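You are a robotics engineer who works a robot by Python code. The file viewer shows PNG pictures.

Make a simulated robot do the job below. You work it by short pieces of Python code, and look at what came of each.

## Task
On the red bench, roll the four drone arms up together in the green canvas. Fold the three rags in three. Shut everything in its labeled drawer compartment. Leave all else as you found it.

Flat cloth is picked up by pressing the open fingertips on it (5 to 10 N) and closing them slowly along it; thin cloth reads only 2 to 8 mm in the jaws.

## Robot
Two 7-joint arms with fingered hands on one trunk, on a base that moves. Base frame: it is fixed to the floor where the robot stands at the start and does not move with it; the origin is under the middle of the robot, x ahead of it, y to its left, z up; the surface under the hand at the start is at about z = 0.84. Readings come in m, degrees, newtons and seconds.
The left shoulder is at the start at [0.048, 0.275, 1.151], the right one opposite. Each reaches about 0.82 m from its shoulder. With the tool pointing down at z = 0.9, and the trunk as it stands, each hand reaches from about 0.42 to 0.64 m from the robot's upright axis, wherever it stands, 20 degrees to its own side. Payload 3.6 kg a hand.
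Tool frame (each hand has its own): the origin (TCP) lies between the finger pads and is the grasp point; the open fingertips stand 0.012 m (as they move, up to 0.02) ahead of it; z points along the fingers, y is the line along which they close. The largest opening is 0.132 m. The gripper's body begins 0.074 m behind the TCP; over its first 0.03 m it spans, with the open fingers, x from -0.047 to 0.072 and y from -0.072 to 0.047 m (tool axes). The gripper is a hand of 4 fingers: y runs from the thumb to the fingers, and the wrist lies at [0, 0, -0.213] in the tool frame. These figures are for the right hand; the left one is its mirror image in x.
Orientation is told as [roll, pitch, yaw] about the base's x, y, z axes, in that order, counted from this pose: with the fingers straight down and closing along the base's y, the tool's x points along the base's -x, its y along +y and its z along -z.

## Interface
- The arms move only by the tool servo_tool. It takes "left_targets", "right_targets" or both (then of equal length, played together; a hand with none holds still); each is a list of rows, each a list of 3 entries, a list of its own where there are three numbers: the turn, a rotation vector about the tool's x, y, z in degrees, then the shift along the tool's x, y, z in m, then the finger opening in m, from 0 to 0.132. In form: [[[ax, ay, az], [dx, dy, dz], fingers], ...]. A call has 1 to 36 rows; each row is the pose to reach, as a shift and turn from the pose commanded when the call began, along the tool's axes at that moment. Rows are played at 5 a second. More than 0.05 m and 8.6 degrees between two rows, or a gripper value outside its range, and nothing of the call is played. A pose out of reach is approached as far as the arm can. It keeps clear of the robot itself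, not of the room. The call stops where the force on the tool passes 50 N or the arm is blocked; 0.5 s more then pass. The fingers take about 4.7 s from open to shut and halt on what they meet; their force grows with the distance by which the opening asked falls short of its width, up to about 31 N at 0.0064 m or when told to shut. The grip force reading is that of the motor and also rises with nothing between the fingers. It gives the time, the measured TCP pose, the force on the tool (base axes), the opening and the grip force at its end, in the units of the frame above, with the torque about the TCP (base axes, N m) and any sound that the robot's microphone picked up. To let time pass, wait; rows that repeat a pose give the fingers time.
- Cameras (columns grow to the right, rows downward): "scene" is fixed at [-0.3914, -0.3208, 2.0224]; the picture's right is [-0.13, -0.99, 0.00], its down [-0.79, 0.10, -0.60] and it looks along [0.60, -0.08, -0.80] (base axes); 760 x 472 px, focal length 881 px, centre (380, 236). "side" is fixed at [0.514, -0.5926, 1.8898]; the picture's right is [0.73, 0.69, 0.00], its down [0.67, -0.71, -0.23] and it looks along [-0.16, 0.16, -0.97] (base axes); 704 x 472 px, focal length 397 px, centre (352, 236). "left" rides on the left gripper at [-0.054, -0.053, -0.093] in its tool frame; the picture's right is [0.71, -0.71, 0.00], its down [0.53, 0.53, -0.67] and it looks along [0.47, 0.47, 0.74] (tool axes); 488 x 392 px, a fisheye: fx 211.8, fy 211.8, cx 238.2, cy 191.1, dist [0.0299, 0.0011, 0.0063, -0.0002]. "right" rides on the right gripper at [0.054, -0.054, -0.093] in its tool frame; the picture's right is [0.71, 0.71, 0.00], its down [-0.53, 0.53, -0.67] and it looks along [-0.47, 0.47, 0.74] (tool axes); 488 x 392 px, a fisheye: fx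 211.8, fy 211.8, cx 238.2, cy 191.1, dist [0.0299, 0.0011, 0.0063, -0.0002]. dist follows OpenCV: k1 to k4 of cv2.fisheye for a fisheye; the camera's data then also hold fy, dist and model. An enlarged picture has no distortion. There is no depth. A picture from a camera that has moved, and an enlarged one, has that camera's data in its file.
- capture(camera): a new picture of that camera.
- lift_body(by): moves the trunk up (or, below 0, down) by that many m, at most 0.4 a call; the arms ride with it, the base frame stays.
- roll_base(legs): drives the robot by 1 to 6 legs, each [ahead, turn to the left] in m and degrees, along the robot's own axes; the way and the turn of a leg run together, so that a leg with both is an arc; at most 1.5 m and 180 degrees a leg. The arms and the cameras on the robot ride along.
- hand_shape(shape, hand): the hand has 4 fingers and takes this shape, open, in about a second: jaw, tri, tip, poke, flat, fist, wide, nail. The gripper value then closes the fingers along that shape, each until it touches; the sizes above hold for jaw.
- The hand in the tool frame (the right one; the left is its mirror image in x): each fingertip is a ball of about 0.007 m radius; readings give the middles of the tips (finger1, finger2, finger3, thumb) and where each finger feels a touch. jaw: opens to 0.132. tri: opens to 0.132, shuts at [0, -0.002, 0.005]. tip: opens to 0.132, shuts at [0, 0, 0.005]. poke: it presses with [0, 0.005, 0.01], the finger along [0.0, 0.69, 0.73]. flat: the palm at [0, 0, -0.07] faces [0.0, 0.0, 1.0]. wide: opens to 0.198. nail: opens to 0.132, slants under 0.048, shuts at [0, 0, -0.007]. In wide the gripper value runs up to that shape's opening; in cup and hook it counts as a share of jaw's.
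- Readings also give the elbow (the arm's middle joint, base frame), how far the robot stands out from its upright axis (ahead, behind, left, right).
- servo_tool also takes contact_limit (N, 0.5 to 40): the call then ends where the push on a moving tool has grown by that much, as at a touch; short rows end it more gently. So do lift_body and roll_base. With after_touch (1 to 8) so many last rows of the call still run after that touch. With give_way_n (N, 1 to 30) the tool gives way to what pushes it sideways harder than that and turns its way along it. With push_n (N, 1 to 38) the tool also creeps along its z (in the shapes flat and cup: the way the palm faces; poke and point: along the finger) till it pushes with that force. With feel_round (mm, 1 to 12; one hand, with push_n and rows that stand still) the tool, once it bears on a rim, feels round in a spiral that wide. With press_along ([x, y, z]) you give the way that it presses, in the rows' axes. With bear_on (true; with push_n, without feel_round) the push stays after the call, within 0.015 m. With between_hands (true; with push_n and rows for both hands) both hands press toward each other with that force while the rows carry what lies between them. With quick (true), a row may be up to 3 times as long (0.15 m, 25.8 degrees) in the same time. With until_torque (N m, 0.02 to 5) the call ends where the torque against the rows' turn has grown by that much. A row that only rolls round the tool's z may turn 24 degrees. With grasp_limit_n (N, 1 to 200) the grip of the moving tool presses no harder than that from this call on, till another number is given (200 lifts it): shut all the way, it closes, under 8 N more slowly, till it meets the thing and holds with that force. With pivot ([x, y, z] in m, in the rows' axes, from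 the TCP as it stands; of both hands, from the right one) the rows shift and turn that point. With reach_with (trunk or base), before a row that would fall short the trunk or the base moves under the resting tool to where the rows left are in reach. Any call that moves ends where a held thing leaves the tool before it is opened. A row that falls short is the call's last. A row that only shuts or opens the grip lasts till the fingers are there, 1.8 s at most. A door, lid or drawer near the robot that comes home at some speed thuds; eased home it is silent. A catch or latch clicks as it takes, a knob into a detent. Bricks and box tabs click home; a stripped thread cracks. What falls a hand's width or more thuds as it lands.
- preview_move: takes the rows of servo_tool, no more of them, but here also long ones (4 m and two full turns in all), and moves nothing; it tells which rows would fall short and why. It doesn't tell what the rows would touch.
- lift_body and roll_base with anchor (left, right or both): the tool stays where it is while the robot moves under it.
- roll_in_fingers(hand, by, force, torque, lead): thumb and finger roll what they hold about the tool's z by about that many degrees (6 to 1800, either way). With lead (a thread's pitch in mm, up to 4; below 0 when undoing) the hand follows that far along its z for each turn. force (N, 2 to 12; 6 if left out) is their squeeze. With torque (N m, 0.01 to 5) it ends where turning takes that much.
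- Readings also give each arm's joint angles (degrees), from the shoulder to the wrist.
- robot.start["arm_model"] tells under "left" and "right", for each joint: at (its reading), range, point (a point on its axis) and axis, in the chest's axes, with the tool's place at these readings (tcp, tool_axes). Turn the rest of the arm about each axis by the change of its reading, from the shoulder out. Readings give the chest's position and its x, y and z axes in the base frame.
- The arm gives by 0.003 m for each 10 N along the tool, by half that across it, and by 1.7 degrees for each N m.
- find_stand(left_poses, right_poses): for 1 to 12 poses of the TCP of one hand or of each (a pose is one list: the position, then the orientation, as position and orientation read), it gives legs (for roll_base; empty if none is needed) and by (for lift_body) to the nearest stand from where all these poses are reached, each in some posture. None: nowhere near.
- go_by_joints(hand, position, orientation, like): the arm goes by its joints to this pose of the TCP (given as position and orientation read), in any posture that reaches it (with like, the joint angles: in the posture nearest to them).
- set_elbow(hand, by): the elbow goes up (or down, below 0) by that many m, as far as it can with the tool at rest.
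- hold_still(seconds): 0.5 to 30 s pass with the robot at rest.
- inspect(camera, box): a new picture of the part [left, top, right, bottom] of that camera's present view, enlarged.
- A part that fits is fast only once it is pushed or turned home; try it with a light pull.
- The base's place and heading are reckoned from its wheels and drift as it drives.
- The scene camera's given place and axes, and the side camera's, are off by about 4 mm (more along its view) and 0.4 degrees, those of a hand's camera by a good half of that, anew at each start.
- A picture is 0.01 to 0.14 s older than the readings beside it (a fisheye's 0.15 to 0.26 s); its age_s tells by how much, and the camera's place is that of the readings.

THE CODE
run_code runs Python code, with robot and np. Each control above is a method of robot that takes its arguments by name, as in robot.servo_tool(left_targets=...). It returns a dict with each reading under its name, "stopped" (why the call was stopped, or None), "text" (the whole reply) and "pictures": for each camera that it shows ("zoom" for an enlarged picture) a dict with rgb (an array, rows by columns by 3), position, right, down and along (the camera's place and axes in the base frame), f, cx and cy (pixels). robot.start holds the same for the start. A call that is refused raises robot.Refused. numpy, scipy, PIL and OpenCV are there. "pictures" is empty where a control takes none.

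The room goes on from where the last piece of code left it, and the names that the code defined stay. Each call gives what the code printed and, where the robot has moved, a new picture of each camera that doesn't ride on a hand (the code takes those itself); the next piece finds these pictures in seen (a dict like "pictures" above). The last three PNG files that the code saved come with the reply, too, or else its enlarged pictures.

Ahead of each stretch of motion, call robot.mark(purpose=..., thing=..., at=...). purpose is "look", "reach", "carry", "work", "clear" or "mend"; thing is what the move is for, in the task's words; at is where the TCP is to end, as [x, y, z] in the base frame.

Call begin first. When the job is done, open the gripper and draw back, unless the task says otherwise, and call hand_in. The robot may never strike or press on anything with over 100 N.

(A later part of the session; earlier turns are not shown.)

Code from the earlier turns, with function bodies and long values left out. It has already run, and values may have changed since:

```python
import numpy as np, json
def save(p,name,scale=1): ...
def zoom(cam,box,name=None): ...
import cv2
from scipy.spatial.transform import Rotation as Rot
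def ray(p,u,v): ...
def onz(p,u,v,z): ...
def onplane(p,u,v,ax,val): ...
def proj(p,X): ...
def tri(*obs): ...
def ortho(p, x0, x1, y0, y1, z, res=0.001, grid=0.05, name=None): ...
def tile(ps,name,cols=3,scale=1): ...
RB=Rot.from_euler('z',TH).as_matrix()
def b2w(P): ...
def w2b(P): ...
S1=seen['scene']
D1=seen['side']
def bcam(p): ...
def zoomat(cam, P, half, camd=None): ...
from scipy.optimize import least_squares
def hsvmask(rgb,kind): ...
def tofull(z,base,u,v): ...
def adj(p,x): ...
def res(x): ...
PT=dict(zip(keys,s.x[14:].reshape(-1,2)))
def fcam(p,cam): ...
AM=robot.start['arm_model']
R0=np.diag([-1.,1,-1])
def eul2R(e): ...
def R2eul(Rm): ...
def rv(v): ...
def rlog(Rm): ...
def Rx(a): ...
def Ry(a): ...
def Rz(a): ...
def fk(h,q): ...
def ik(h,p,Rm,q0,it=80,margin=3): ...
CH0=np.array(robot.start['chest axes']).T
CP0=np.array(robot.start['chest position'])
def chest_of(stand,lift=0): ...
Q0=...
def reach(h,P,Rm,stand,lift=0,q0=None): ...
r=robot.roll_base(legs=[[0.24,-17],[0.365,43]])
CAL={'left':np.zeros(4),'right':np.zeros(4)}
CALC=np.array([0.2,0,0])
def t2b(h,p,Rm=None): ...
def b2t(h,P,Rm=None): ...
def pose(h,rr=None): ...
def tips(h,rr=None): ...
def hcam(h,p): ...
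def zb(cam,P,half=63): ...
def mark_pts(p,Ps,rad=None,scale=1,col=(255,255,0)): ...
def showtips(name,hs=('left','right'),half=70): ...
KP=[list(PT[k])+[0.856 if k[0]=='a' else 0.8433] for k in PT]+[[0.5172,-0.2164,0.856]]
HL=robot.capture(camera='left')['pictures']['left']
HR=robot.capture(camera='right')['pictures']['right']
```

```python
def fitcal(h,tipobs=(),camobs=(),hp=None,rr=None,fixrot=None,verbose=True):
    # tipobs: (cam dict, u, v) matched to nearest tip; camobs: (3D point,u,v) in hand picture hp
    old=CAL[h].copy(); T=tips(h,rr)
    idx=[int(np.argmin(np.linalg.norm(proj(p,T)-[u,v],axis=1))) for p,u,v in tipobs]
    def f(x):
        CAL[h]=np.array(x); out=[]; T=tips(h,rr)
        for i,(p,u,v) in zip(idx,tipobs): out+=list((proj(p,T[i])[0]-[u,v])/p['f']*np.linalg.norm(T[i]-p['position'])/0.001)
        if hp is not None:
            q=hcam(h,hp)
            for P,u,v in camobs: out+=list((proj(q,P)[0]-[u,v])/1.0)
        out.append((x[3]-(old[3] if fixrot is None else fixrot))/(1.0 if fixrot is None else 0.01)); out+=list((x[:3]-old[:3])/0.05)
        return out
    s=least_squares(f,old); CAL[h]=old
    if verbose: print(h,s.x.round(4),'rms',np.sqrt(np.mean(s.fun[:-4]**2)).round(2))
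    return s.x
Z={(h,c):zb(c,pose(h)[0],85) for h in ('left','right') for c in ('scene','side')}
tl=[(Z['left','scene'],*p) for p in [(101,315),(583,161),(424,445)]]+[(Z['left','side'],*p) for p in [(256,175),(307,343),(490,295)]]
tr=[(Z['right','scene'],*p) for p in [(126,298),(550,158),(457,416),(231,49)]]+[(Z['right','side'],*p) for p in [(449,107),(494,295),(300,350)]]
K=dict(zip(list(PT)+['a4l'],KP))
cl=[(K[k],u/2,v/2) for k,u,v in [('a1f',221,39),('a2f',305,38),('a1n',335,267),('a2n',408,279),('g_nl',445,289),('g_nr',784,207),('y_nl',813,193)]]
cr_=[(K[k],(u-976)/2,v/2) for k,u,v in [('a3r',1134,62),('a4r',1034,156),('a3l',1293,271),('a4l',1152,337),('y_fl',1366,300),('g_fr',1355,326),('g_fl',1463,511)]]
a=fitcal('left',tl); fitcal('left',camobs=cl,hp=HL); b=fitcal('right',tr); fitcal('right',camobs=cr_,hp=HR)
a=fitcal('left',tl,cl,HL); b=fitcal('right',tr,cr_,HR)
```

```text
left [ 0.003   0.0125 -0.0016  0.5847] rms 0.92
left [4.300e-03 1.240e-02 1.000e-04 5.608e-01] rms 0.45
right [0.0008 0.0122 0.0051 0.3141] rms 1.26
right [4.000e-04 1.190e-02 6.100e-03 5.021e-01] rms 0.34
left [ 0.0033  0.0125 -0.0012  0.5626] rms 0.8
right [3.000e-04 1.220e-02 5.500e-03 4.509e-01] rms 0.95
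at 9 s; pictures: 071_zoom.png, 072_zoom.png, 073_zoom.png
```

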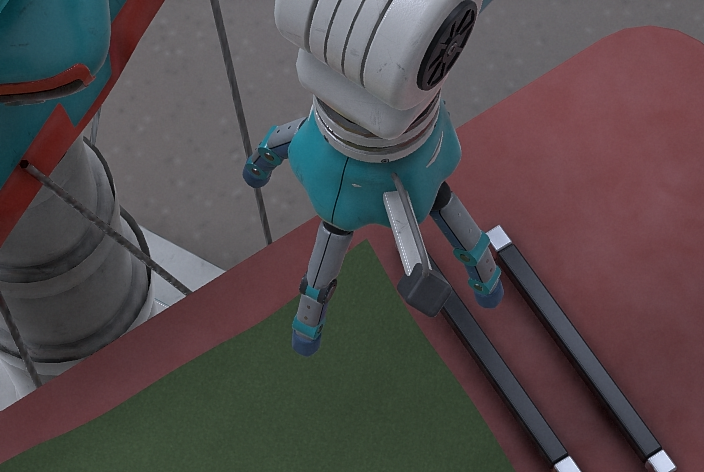

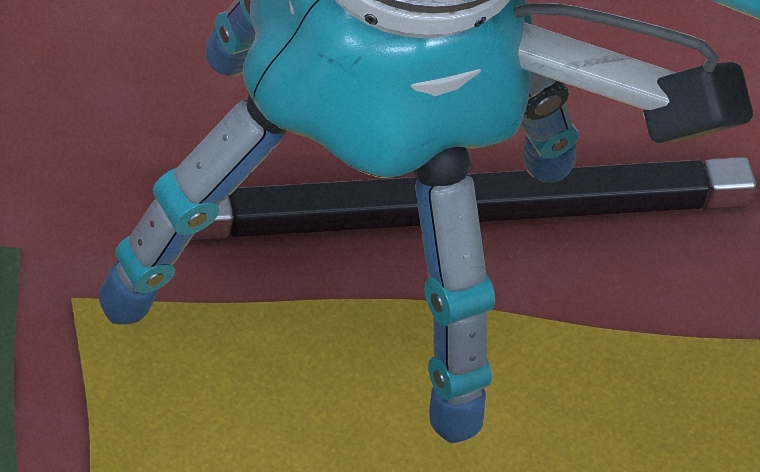

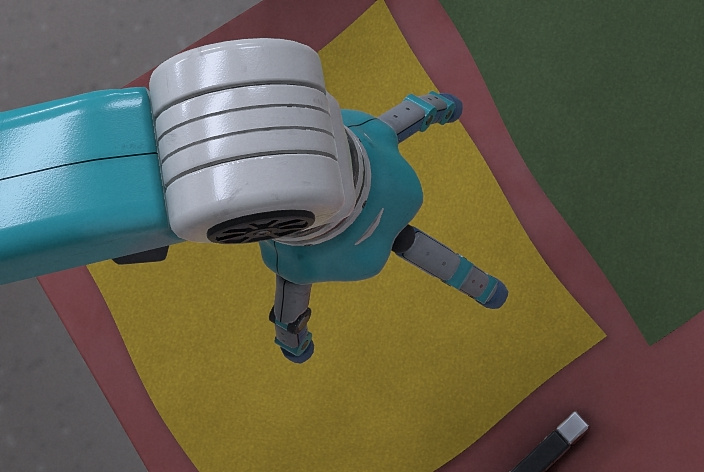

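```python
CAL['left']=a; CAL['right']=b
ZT=0.842
def Rd(yaw,fwd=0,side=0):
    # tool down with that yaw; fwd>0: tips point toward +X; side>0: tips point toward +Y
    return Rx(side)@Ry(-fwd)@eul2R([0,0,yaw])
GRIP={'left':0.132,'right':0.132}
def plan(W,v=0.036,w=7.5,gs=0.0056,smooth=2.0,dur=None):
    hs=list(W); n=len(W[hs[0]]); nodes={}
    for h in hs:
        P,Rm=pose(h); L=[(P,Rm,GRIP[h])]
        for wp in W[h]:
            wp=list(wp)+[None]*(3-len(wp)); L.append((L[-1][0] if wp[0] is None else np.array(wp[0],float),L[-1][1] if wp[1] is None else wp[1],L[-1][2] if wp[2] is None else wp[2]))
        nodes[h]=L
    vs=v if np.ndim(v) else [v]*n; T=[0]
    for i in range(n):
        d=max(max(np.linalg.norm(nodes[h][i+1][0]-nodes[h][i][0])/vs[i],np.degrees(np.linalg.norm(rlog(nodes[h][i][1].T@nodes[h][i+1][1])))/w,abs(nodes[h][i+1][2]-nodes[h][i][2])/gs) for h in hs)
        if dur is not None and dur[i]: d=max(d,dur[i])
        T.append(T[-1]+max(d,0.05))
    T=np.array(T); N=int(np.ceil(T[-1]+smooth)); T=T*(N-smooth)/T[-1]
    out={}
    from scipy.spatial.transform import Slerp
    for h in hs:
        Ps=np.array([x[0] for x in nodes[h]]); G=np.array([x[2] for x in nodes[h]]); sl=Slerp(T,Rot.from_matrix([x[1] for x in nodes[h]])); L=[]
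        for k in range(1,N+1):
            ts=np.clip(np.linspace(k-smooth,k,9),0,T[-1])
            L.append((np.array([np.interp(ts,T,Ps[:,j]).mean() for j in range(3)]),sl(ts).mean().as_matrix(),float(np.interp(min(k,T[-1]),T,G))))
        out[h]=L
    return out
def torows(h,L,base=None):
    p0,Rs=base if base is not None else (np.array(r[h+'_position']),eul2R(r[h+'_orientation'])); rows=[]
    for P,Rm,g in L:
        p,Rt=b2t(h,P,Rm); rows.append([np.degrees(rlog(Rs.T@Rt)).round(3).tolist(),(Rs.T@(p-p0)).round(5).tolist(),round(float(np.clip(g,0,0.198)),4)])
    return rows
def prev(pl):
    n=len(next(iter(pl.values()))); idx=np.unique(np.linspace(0,n-1,min(n,36)).round().astype(int))
    o=robot.preview_move(**{h+'_targets':torows(h,[L[i] for i in idx]) for h,L in pl.items()}); print(n,'rows:',o['text']); return o
def status(rr=None):
    rr=rr or r
    print('t',rr['t'],'stopped',rr['stopped'],{k:v for k,v in rr.items() if not k.startswith(('left_','right_')) and k not in ('t','stopped','text','pictures','trunk travel left (down, up)','robot x, y, heading','stands out','chest position','chest axes')})
    for h in ('left','right'):
        P,Rm=pose(h,rr)
        print(' ',h,P.round(4),R2eul(Rm).round(1),'F',(np.array(rr[h+'_wrist_force'])@RB).round(1),'w',rr[h+'_grip_width'],'gf',rr[h+'_grasp_force'],'q',np.round(rr[h+'_joint angles']).astype(int).tolist(),'el',t2b(h,rr[h+'_elbow']).round(2),{k:v for k,v in rr.items() if k.startswith(h) and k[len(h)+1:] not in ('position','orientation','wrist_force','moment','grip_width','grasp_force','shape','fingertips','joint angles','elbow')})
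def run(pl,quiet=False,**kw):
    global r
    n=len(next(iter(pl.values()))); k=int(np.ceil(n/36)); cuts=np.linspace(0,n,k+1).round().astype(int)
    for i0,i1 in zip(cuts[:-1],cuts[1:]):
        r=robot.servo_tool(**{h+'_targets':torows(h,L[i0:i1]) for h,L in pl.items()},**kw)
        for h,L in pl.items(): GRIP[h]=L[i1-1][2]
        if r['stopped']: break
    if not quiet:
        status()
        for h,L in pl.items():
            e=np.linalg.norm(pose(h)[0]-L[-1][0])
            if e>0.003: print('  !',h,'off target by',round(e,4))
    return r
def mk(purpose,thing,h,P): robot.mark(purpose=purpose,thing=thing,at=b2t(h,P).round(3).tolist())
A1=np.array([0.1803,0.2273]);A2=np.array([0.1494,0.1742]);A3=np.array([0.365,-0.3126]);A4=np.array([0.515,-0.3129])
R4=Rd(43.7,5,6)
pl=plan({'left':[([0.14,0.16,0.95],Rd(38),0.08),([*A2,0.885],Rd(43.7),0.046)],'right':[([0.40,-0.31,0.915],Rd(38,4,4),0.08),([A4[0]-0.003,A4[1]-0.003,0.885],R4,0.046)]})
o=prev(pl); print({k:v for k,v in o.items() if k!='text'})
print('grey corner',onplane(fcam(S1,'scene'),567,112,0,0.495))
```

```text
18 rows: every row is in reach
left fingertips at the last pose, as now bent (base frame): [[0.349, -0.202, 0.882], [0.249, -0.176, 0.882], [0.223, -0.276, 0.882], [0.323, -0.302, 0.882]]
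right fingertips at the last pose, as now bent (base frame): [[0.468, -0.835, 0.866], [0.494, -0.737, 0.877], [0.591, -0.763, 0.885], [0.567, -0.862, 0.874]]
{'stopped': None, 'every row is in reach': '', 'left fingertips at the last pose, as now bent (base frame)': [[0.349, -0.202, 0.882], [0.249, -0.176, 0.882], [0.223, -0.276, 0.882], [0.323, -0.302, 0.882]], 'right fingertips at the last pose, as now bent (base frame)': [[0.468, -0.835, 0.866], [0.494, -0.737, 0.877], [0.591, -0.763, 0.885], [0.567, -0.862, 0.874]], 'pictures': {}}
grey corner [ 0.495      -0.25575588  1.06424822]
at 9 s; pictures: scene, side
```

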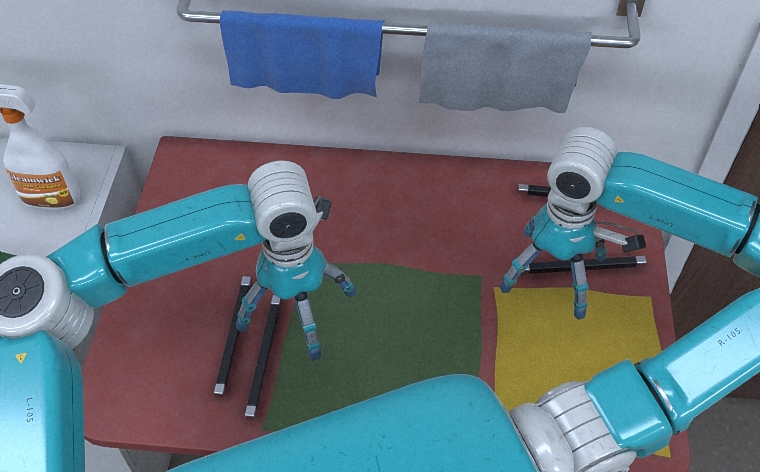

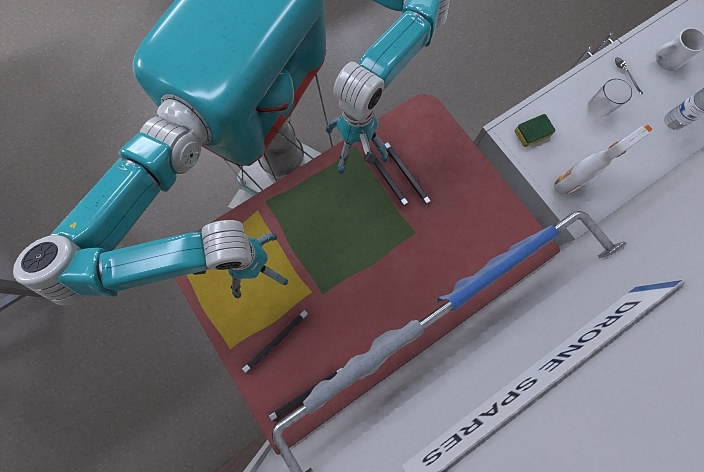

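```python
R4=Rd(43.7,3,4)
pl=plan({'left':[([0.14,0.16,0.95],Rd(38),0.08),([*A2,0.885],Rd(43.7),0.046)],'right':[([0.40,-0.31,0.915],Rd(38,3,3),0.08),([A4[0]-0.002,A4[1]-0.002,0.885],R4,0.046)]})
mk('reach','drone arms','right',pl['right'][-1][0])
run(pl)
def hands(name,pts=(),hs=('left','right'),scale=2):
    global HP
    HP={h:robot.capture(camera=h)['pictures'][h] for h in hs}
    tile([mark_pts(hcam(h,HP[h]),pts,scale=scale) for h in hs],name,2)
showtips('a.png',half=85); hands('b.png',KP)
print(r['left_fingertips'],r['right_fingertips'])
```

```text
t 14.0 stopped None {"left joints allow a turn about the tool's z of": [180.0, -160.0], "right joints allow a turn about the tool's z of": [110.0, -230.0]}
  left [0.1501 0.1747 0.8861] [-0.   0.2 43.5] F [-0.2  0.1 -0.1] w 0.0451 gf 0.0 q [87, 21, -76, 90, -94, 86, 12] el [-0.03  0.4   1.12] {"left joints allow a turn about the tool's z of": [180.0, -160.0]}
  right [ 0.5131 -0.3152  0.8861] [ 0.8 -4.9 43.5] F [-0.3 -0.1  0.1] w 0.0462 gf 0.0 q [51, 66, -31, 49, -105, 90, 61] el [ 0.22 -0.38  1.09] {"right joints allow a turn about the tool's z of": [110.0, -230.0]}
[[-0.0288, -0.0002, 0.005], [0.0004, 0.0286, 0.0058], [0.0292, -0.0001, 0.0048], [0.0004, -0.029, 0.0052]] [[0.0292, 0.0003, 0.0044], [0.0003, 0.0294, 0.0045], [-0.0288, -0.0006, 0.0042], [-0.0001, -0.0296, 0.0053]]
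at 14 s; pictures: scene, side, a.png, b.png
```

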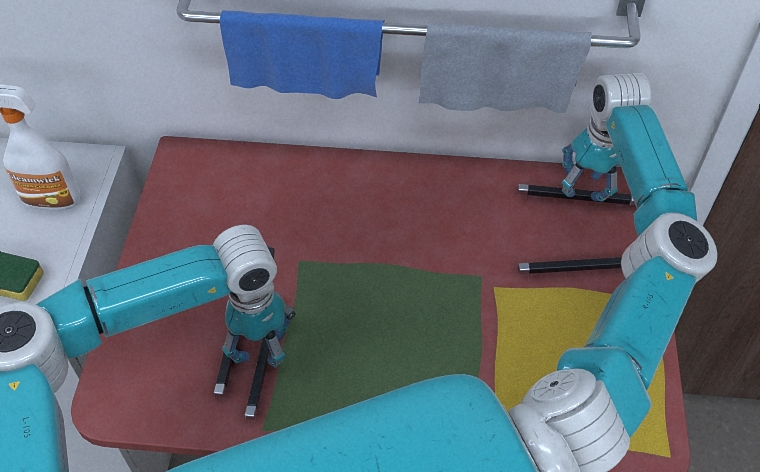

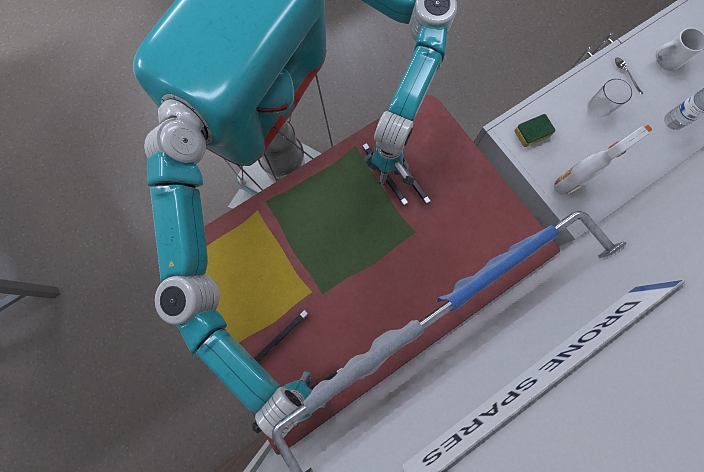

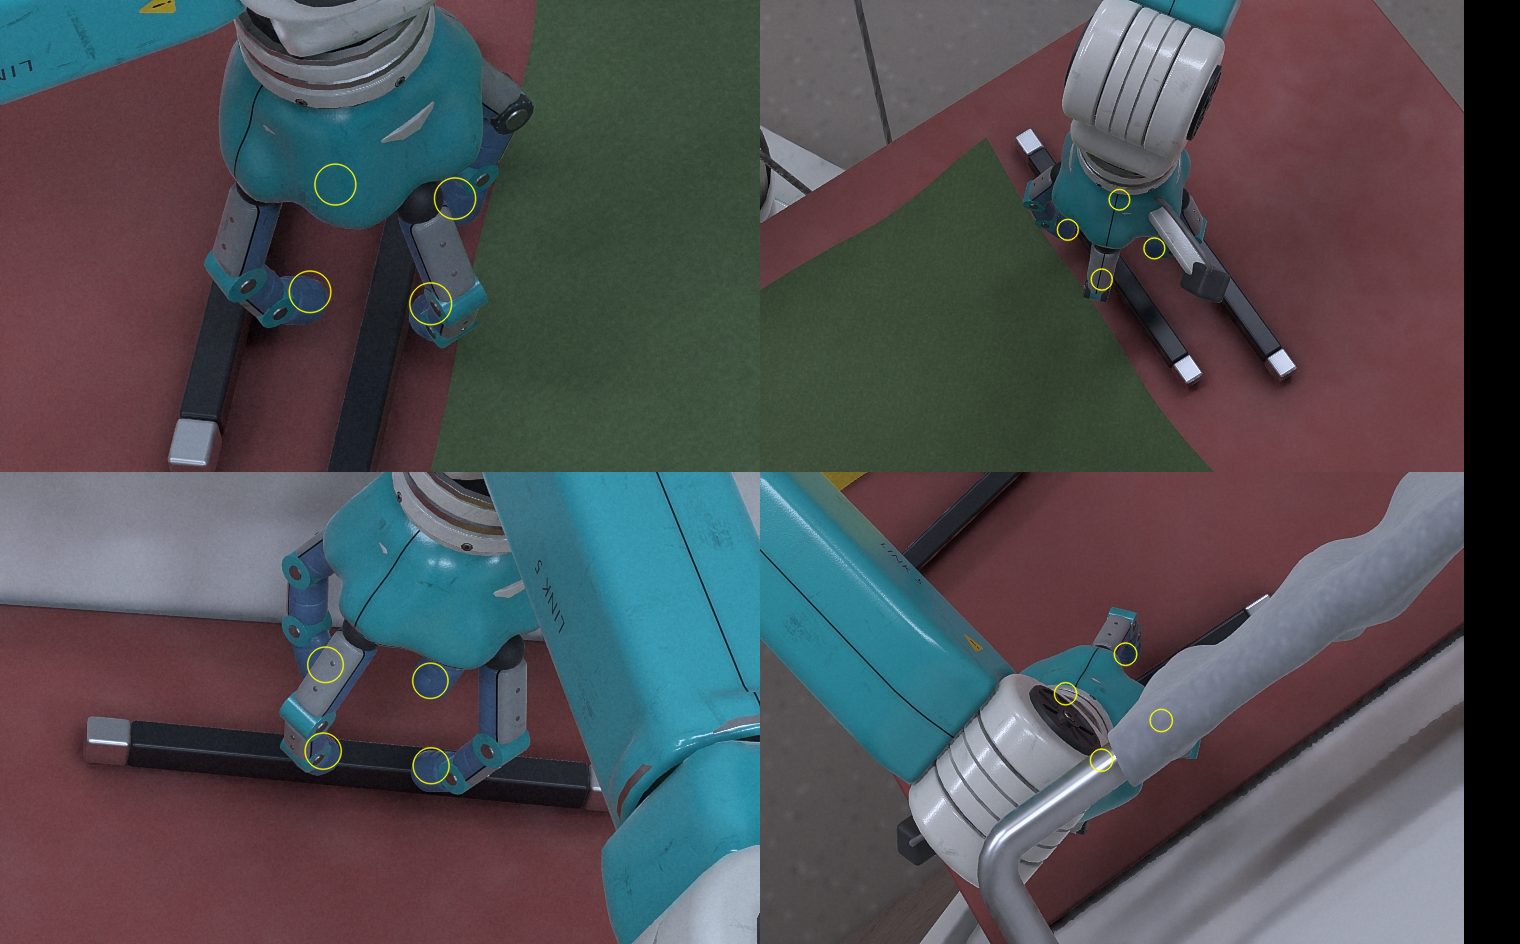

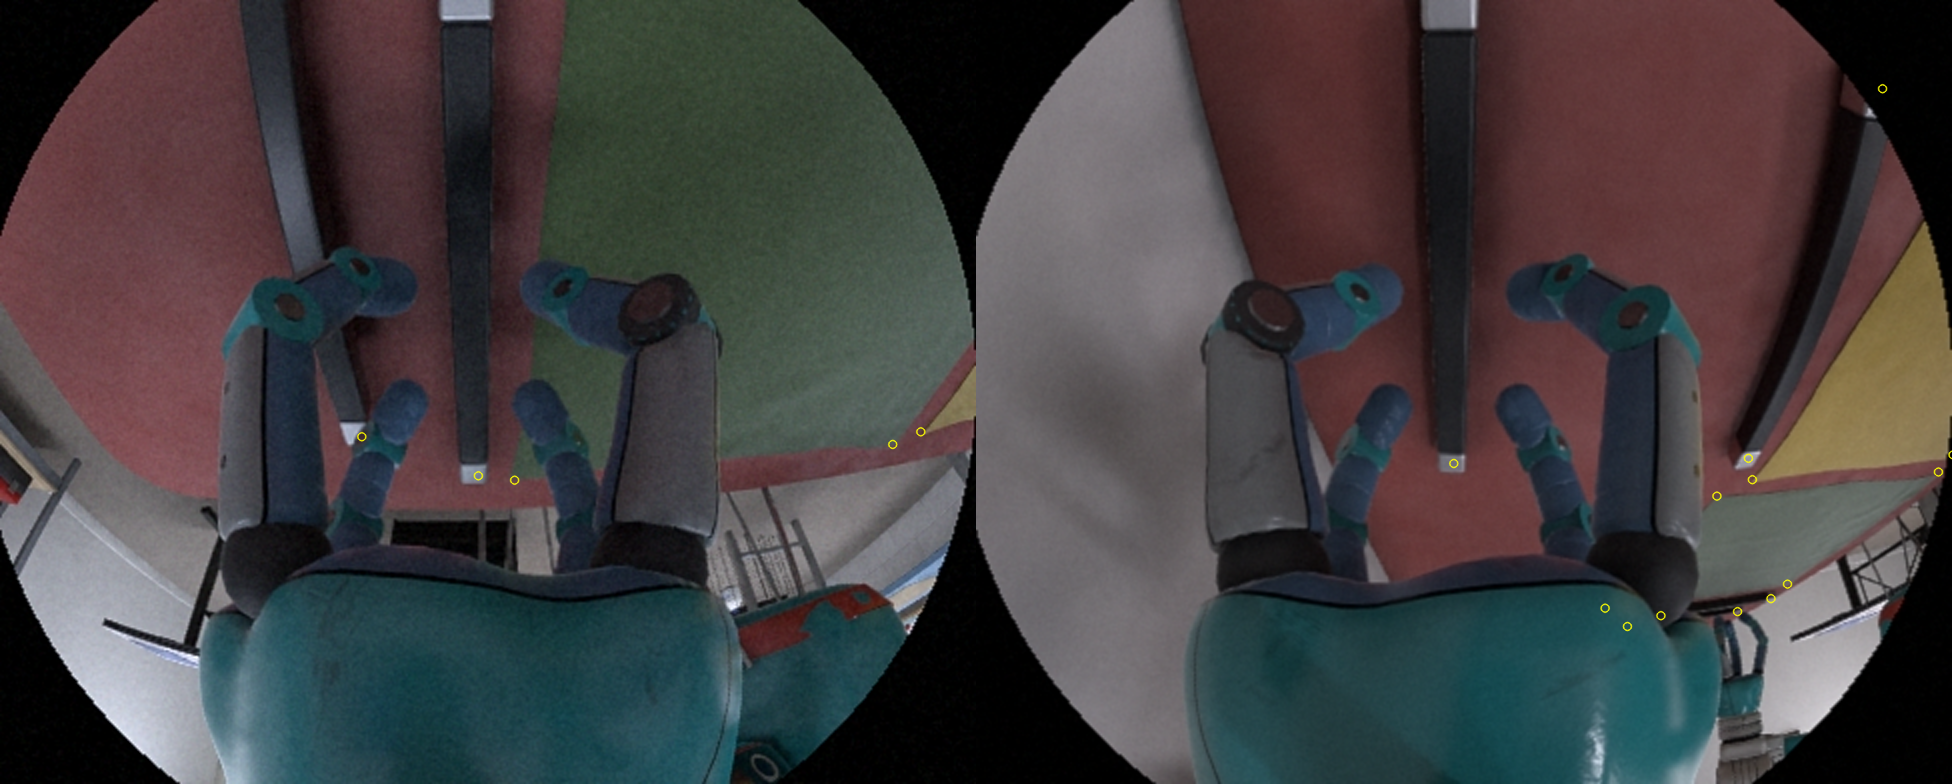

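```python
pl=plan({'left':[([*A2,ZT+0.012+0.006],None,None),([*A2,ZT+0.012-0.003],None,None)],'right':[([*A4,ZT+0.0135+0.006],None,None),([*A4,ZT+0.0135-0.003],None,None)]},v=[0.012,0.003],smooth=1)
mk('reach','drone arms','right',[*A4,ZT+0.013])
run(pl,contact_limit=2.5); print(r['text']); print(tips('left')[:,2]-0.007,tips('right')[:,2]-0.007)
```

```text
t 16.3 stopped stopped in row 7 (right hand): the force on the tool changed by as much as was asked; the commanded pose now lies on the row's line, as far along as the tool got {"left joints allow a turn about the tool's z of": [180.0, -160.0], "right joints allow a turn about the tool's z of": [110.0, -230.0], 'stopped in row 7 (right hand)': "the force on the tool changed by as much as was asked; the commanded pose now lies on the row's line, as far along as the tool got"}
  left [0.1488 0.1741 0.8556] [-0.   0.2 43.5] F [0.3 0.1 1.5] w 0.0462 gf 0.0 q [84, 20, -78, 89, -96, 84, 12] el [-0.03  0.4   1.1 ] {'left_touch': [[-0.0296, -0.0021, 0.0134], None, [0.0283, -0.0019, 0.0135], None], "left joints allow a turn about the tool's z of": [180.0, -160.0]}
  right [ 0.5151 -0.3124  0.8566] [ 0.8 -4.9 43.6] F [ 0.2 -0.5  1.9] w 0.0459 gf 0.1 q [50, 64, -32, 46, -106, 87, 60] el [ 0.22 -0.37  1.08] {'right_touch': [[0.0278, -0.0034, 0.013], None, None, None], "right joints allow a turn about the tool's z of": [110.0, -230.0]}
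  ! left off target by 0.0047
  ! right off target by 0.0042
t: 16.3
left_position: [0.2852, -0.2389, 0.8568]
left_orientation: [0.0, 0.2, 30.1]
left_wrist_force: [0.3, 0.0, 1.5]
left_moment: [-0.04, 0.01, -0.01]
left_grip_width: 0.0462
left_grasp_force: 0.0
left_shape: jaw
left_fingertips: [[-0.0298, -0.0003, 0.0045], [0.0004, 0.0286, 0.0058], [0.0292, -0.0001, 0.0048], [0.0002, -0.0299, 0.0047]]
left_touch: [[-0.0296, -0.0021, 0.0134], -, [0.0283, -0.0019, 0.0135], -]
left_joint angles: [84.2, 20.2, -78.3, 89.1, -96.5, 83.9, 11.5]
left_elbow: [0.1661, 0.0229, 1.1051]
right_position: [0.5329, -0.7969, 0.8511]
right_orientation: [0.8, -4.9, 30.3]
right_wrist_force: [0.1, -0.5, 1.9]
right_moment: [-0.05, 0.02, 0.02]
right_grip_width: 0.0459
right_grasp_force: 0.1
right_shape: jaw
right_fingertips: [[0.0292, 0.0003, 0.0044], [0.0003, 0.0294, 0.0045], [-0.0288, -0.0006, 0.0042], [-0.0001, -0.0296, 0.0053]]
right_touch: [[0.0278, -0.0034, 0.013], -, -, -]
right_joint angles: [49.8, 63.8, -32.3, 46.3, -106.1, 87.0, 59.9]
right_elbow: [0.2302, -0.783, 1.07]
left joints allow a turn about the tool's z of: [180.0, -160.0]
right joints allow a turn about the tool's z of: [110.0, -230.0]
trunk travel left (down, up): [-0.404, 0.271]
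robot x, y, heading: [-0.1199, -0.328, 14.1]
stands out: [0.58, 0.26, 0.35, 0.71]
chest position: [-0.1091, -0.3256, 1.1273]
chest axes: [[0.9707, 0.2376, -0.037], [-0.2377, 0.9713, 0.0], [0.0359, 0.0088, 0.9993]]
stopped in row 7 (right hand): the force on the tool changed by as much as was asked; the commanded pose now lies on the row's line, as far along as the tool got
[0.84404316 0.84284859 0.84394911 0.84394788] [0.84277114 0.84554488 0.84791205 0.84396129]
at 16 s; pictures: scene, side
```

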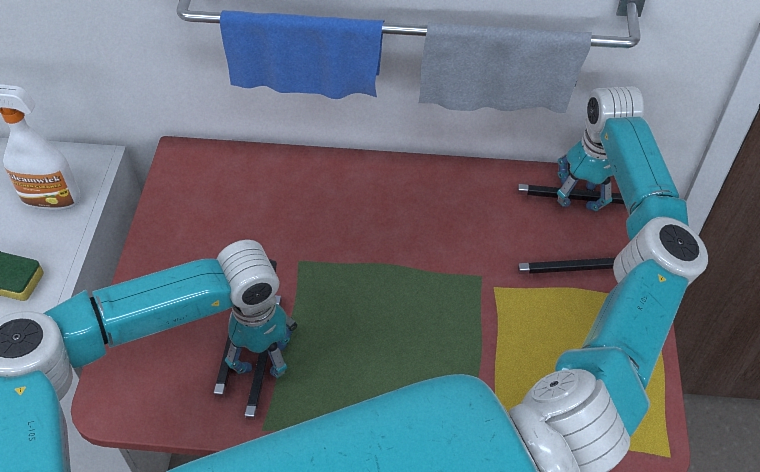

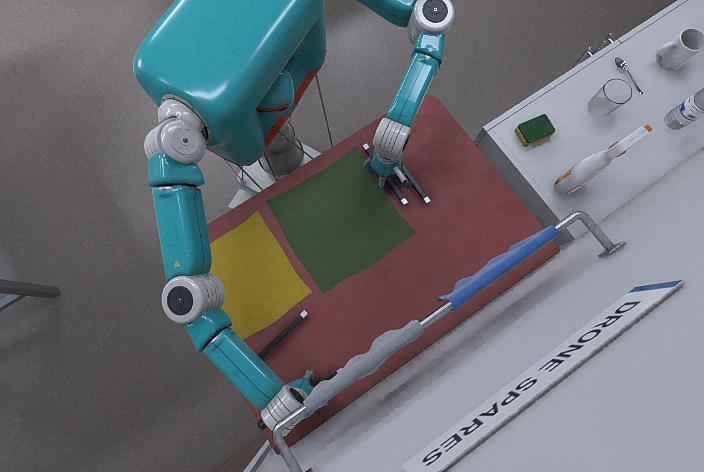

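```python
ZG=0.8565
pl=plan({'left':[([*A2,ZG],Rd(43.7),0.04),(None,None,0.02)],'right':[([*A4,ZG+0.0003],Rd(43.7,1,2),0.04),(None,None,0.02)]},smooth=1,dur=[0,5])
run(pl,grasp_limit_n=12); print(r['left_fingertips'],r['right_fingertips'])
hands('b.png')
```

```text
t 18.4 stopped None {"left joints allow a turn about the tool's z of": [180.0, -160.0], "right joints allow a turn about the tool's z of": [110.0, -230.0]}
  left [0.1494 0.174  0.8564] [-0.3 -0.1 44. ] F [-0.1 -0.1  0.2] w 0.0326 gf 11.9 q [84, 20, -78, 90, -97, 84, 12] el [-0.03  0.4   1.1 ] {'left_mean force': [-0.07, -0.03, 0.23], 'left_touch': [[-0.0118, -0.0039, 0.0041], [0.003, 0.0131, 0.0038], [0.0134, 0.0027, 0.0041], [-0.0023, -0.0158, 0.0024]], "left joints allow a turn about the tool's z of": [180.0, -160.0]}
  right [ 0.5155 -0.3128  0.8562] [ 0.8 -2.1 43.6] F [-0.1  0.2  0.2] w 0.0333 gf 11.8 q [53, 62, -34, 42, -108, 89, 59] el [ 0.22 -0.36  1.08] {'right_mean force': [-0.14, 0.07, 0.1], 'right_touch': [[0.0119, -0.0029, 0.0037], [-0.0028, 0.0138, 0.0043], [-0.0139, 0.0031, 0.0033], [0.0032, -0.0165, 0.0029]], "right joints allow a turn about the tool's z of": [110.0, -230.0]}
[[-0.0145, 0.0001, 0.0023], [0.0003, 0.0156, 0.0029], [0.0166, 0.0001, 0.0024], [0.0004, -0.0194, 0.0028]] [[0.015, 0.0001, 0.0018], [0.0003, 0.0171, 0.0018], [-0.0167, -0.0001, 0.0025], [0.0, -0.0193, 0.0036]]
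at 18 s; pictures: scene, side, b.png
```

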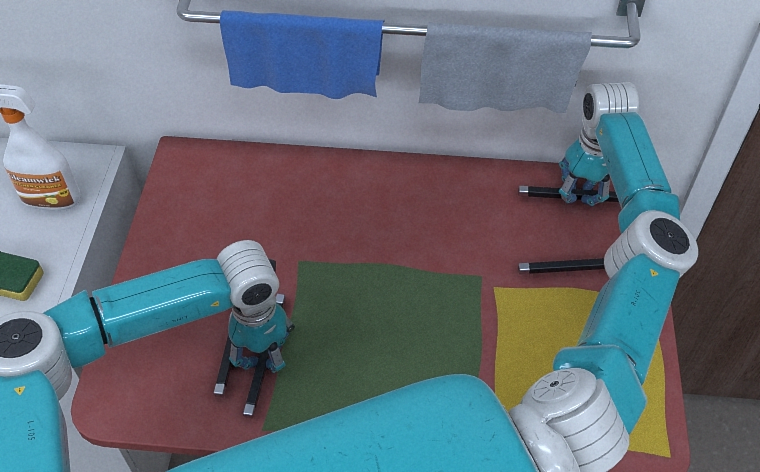

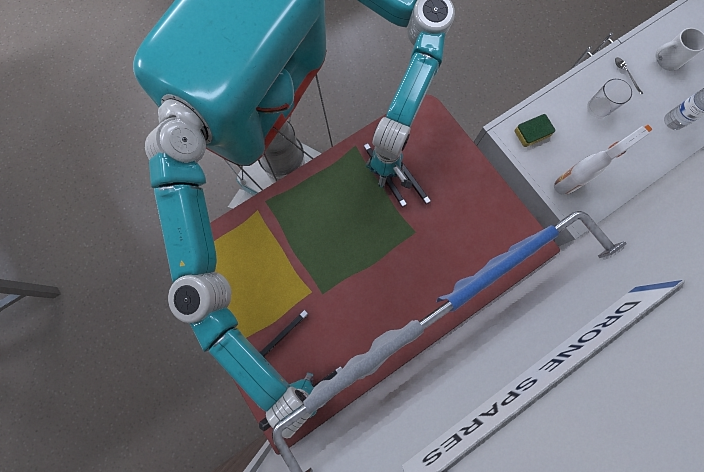

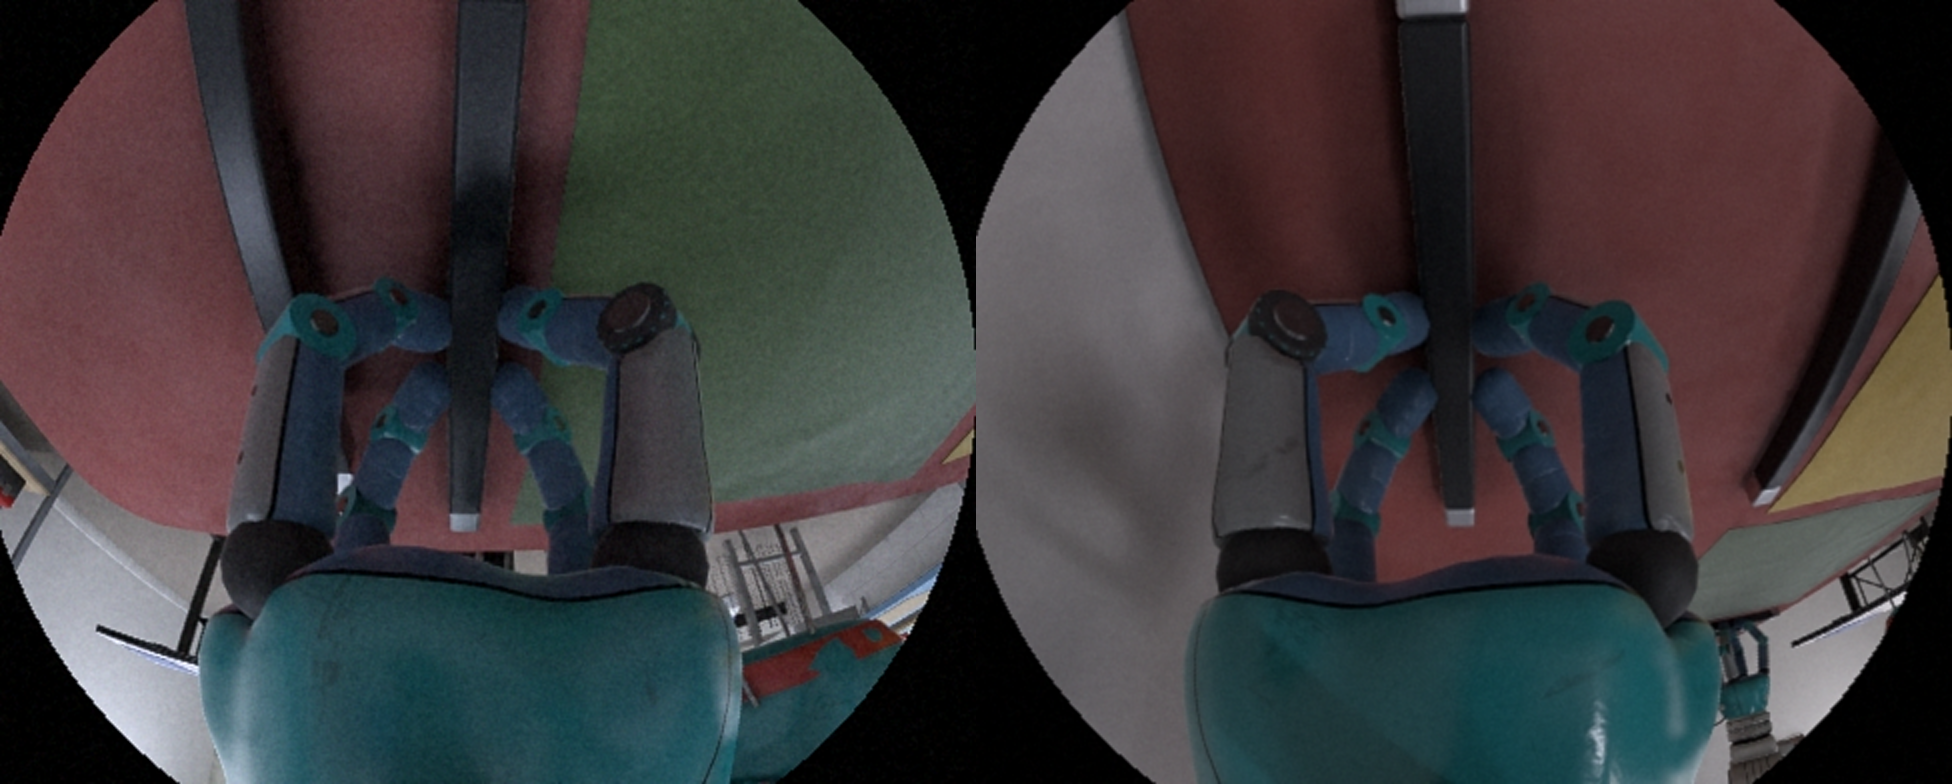

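```python
n3=np.array([np.cos(np.radians(9.8)),np.sin(np.radians(9.8))])
T2=np.array([0.1798,0.1883]); T4=A3+0.039*n3
mk('carry','drone arms','right',[*T4,ZG])
pl=plan({'left':[([*(A2*0.85+T2*0.15),ZG+0.008],None),([*(A2*0.1+T2*0.9),ZG+0.008],Rd(46)),([*T2,ZG-0.001],Rd(46))],
         'right':[([*(A4*0.85+T4*0.15),ZG+0.010],None),([*(A4*0.1+T4*0.9),ZG+0.010],Rd(53,1,2)),([*T4,ZG-0.0007],Rd(53,1,2))]},v=[0.015,0.03,0.008])
run(pl)
if not r['stopped']:
    PL=(A1+T2)/2; PR=(A3+T4)/2
    mk('reach','drone arms','right',[*PR,ZG])
    pl=plan({'left':[(None,None,0.039),([*T2,ZG+0.02],None,0.04),([*PL,ZG+0.024],Rd(44.3),0.094),([*PL,ZG+0.016],None,0.099)],
             'right':[(None,None,0.039),([*T4,ZG+0.02],None,0.04),([*PR,ZG+0.024],Rd(54.8),0.094),([*PR,ZG+0.016],None,0.099)]},v=0.012,smooth=1,dur=[4,0,0,0])
    run(pl); hands('b.png')
```

```text
t 20.6 stopped None {"left joints allow a turn about the tool's z of": [180.0, -180.0], "right joints allow a turn about the tool's z of": [100.0, -240.0]}
  left [0.1802 0.1886 0.8556] [ 0.1  0.  46.2] F [-0.1  0.3  1.5] w 0.0326 gf 11.7 q [85, 18, -78, 80, -96, 84, 7] el [-0.02  0.39  1.1 ] {'left_touch': [[-0.0128, -0.0029, 0.0031], [0.003, 0.0143, 0.0051], [0.0141, 0.0036, 0.0053], [-0.0026, -0.0157, 0.0027]], "left joints allow a turn about the tool's z of": [180.0, -180.0]}
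  right [ 0.4034 -0.3065  0.8562] [ 0.5 -2.4 53.3] F [ 0.3 -0.   0.3] w 0.0333 gf 12.4 q [26, 80, -26, 88, -97, 85, 73] el [ 0.15 -0.46  1.09] {'right_touch': [[0.0126, -0.0042, 0.0026], [-0.0028, 0.0139, 0.004], [-0.0144, 0.0036, 0.0032], [0.0031, -0.0161, 0.003]], "right joints allow a turn about the tool's z of": [100.0, -240.0]}
t 25.1 stopped None {"left joints allow a turn about the tool's z of": [170.0, -170.0], "right joints allow a turn about the tool's z of": [100.0, -240.0]}
  left [0.1797 0.2078 0.8721] [ 0.1  0.1 44.2] F [0.1 0.  0.2] w 0.0962 gf 0.0 q [86, 22, -77, 82, -94, 85, 4] el [-0.03  0.41  1.11] {"left joints allow a turn about the tool's z of": [170.0, -170.0]}
  right [ 0.3837 -0.3097  0.8721] [-0.1  0.1 54.9] F [-0.3  0.3  0.2] w 0.0962 gf 0.0 q [25, 83, -25, 93, -96, 87, 75] el [ 0.14 -0.47  1.11] {"right joints allow a turn about the tool's z of": [100.0, -240.0]}
at 25 s; pictures: scene, side, b.png
```

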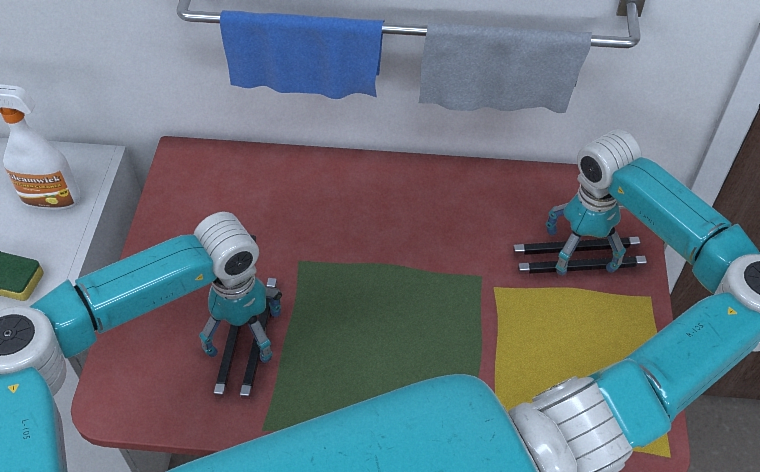

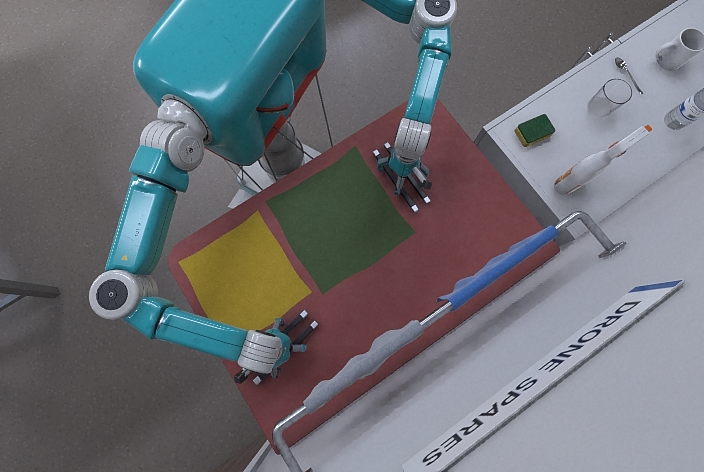

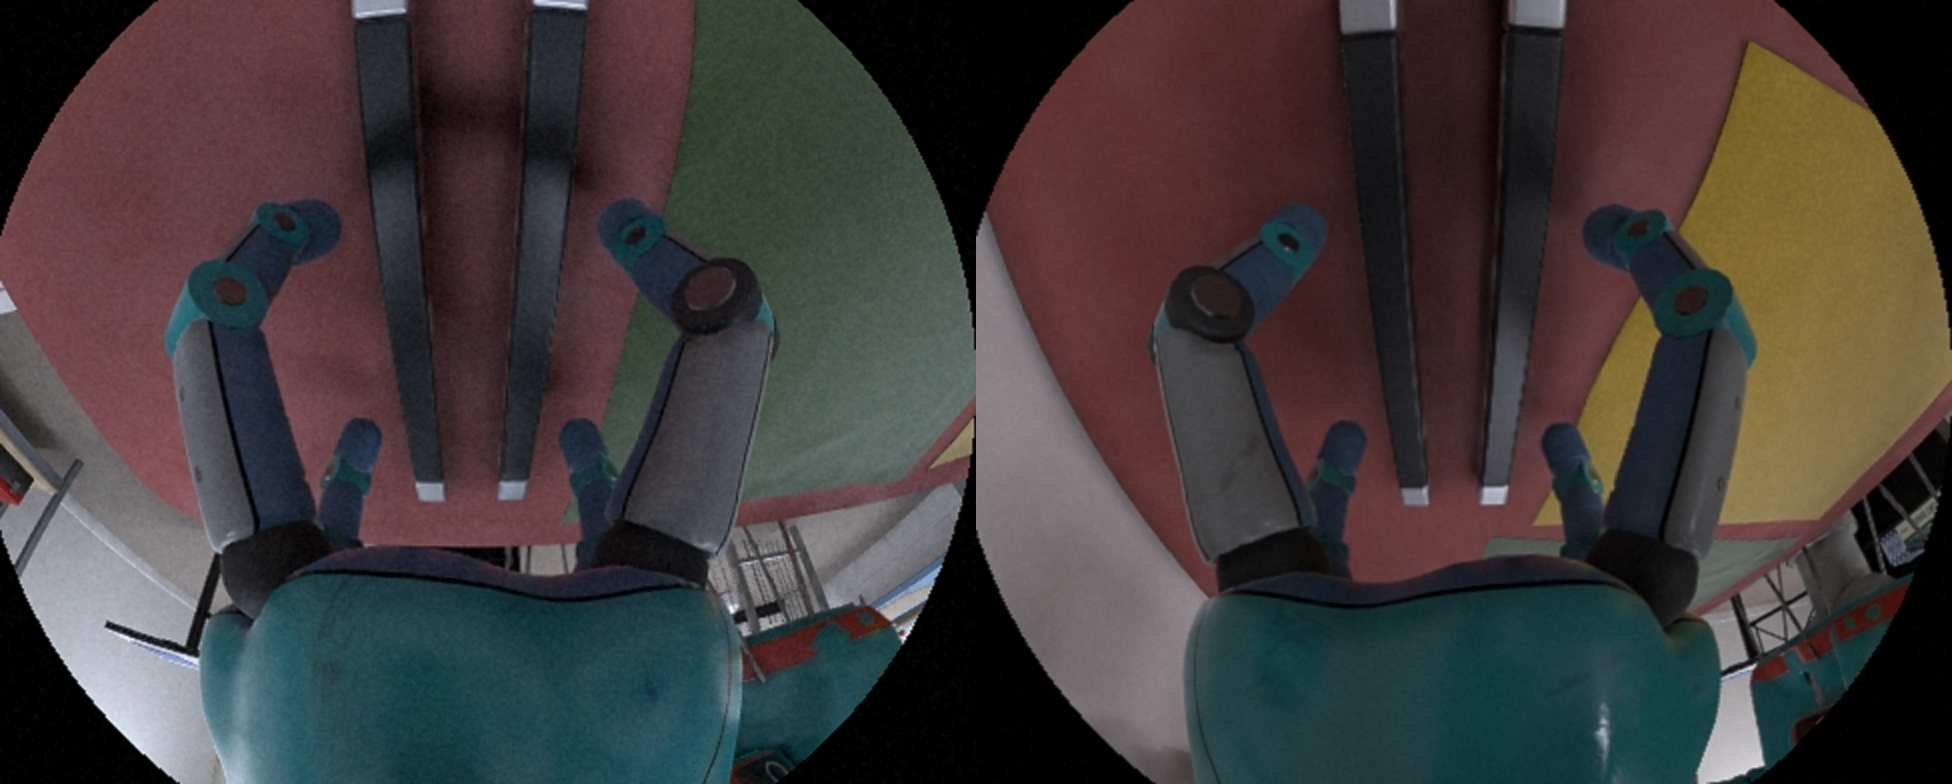

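```python
pl=plan({'left':[([*PL,0.856],None,0.099),(None,None,0.04),(None,None,0.04)],'right':[([*PR,0.8557],None,0.099),(None,None,0.04),(None,None,0.04)]},v=0.008,smooth=1,dur=[0,0,2])
run(pl,grasp_limit_n=8); print(r['left_fingertips'],r['right_fingertips'])
hands('b.png')
```

```text
t 30.1 stopped None {"left joints allow a turn about the tool's z of": [170.0, -170.0], "right joints allow a turn about the tool's z of": [110.0, -240.0]}
  left [0.1806 0.2076 0.8561] [ 0.1  0.1 44.2] F [ 0.1 -0.1  0.4] w 0.047 gf 8.1 q [84, 21, -78, 81, -95, 84, 3] el [-0.03  0.4   1.11] {'left_mean force': [0.08, -0.12, 0.43], 'left_touch': [[-0.0227, -0.0028, 0.0036], [0.0033, 0.0239, 0.0051], [0.0245, 0.0027, 0.0042], [-0.0025, -0.0259, 0.0048]], "left joints allow a turn about the tool's z of": [170.0, -170.0]}
  right [ 0.3848 -0.3085  0.8556] [-0.1  0.1 54.9] F [ 0.  -0.1  0. ] w 0.0488 gf 8.0 q [24, 82, -26, 92, -97, 86, 75] el [ 0.14 -0.47  1.1 ] {'right_mean force': [-0.07, -0.09, 0.02], 'right_touch': [[0.0232, -0.0042, 0.0037], [-0.0025, 0.0249, 0.0044], [-0.0236, 0.0034, 0.004], [0.0038, -0.0257, 0.004]], "right joints allow a turn about the tool's z of": [110.0, -240.0]}
[[-0.0263, -0.0005, 0.0047], [0.0003, 0.0272, 0.0037], [0.027, -0.0002, 0.0042], [-0.0003, -0.0281, 0.0043]] [[0.0275, -0.0005, 0.0041], [0.0005, 0.0286, 0.0039], [-0.0272, -0.0005, 0.0039], [-0.0003, -0.0289, 0.0034]]
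at 30 s; pictures: scene, side, b.png
```

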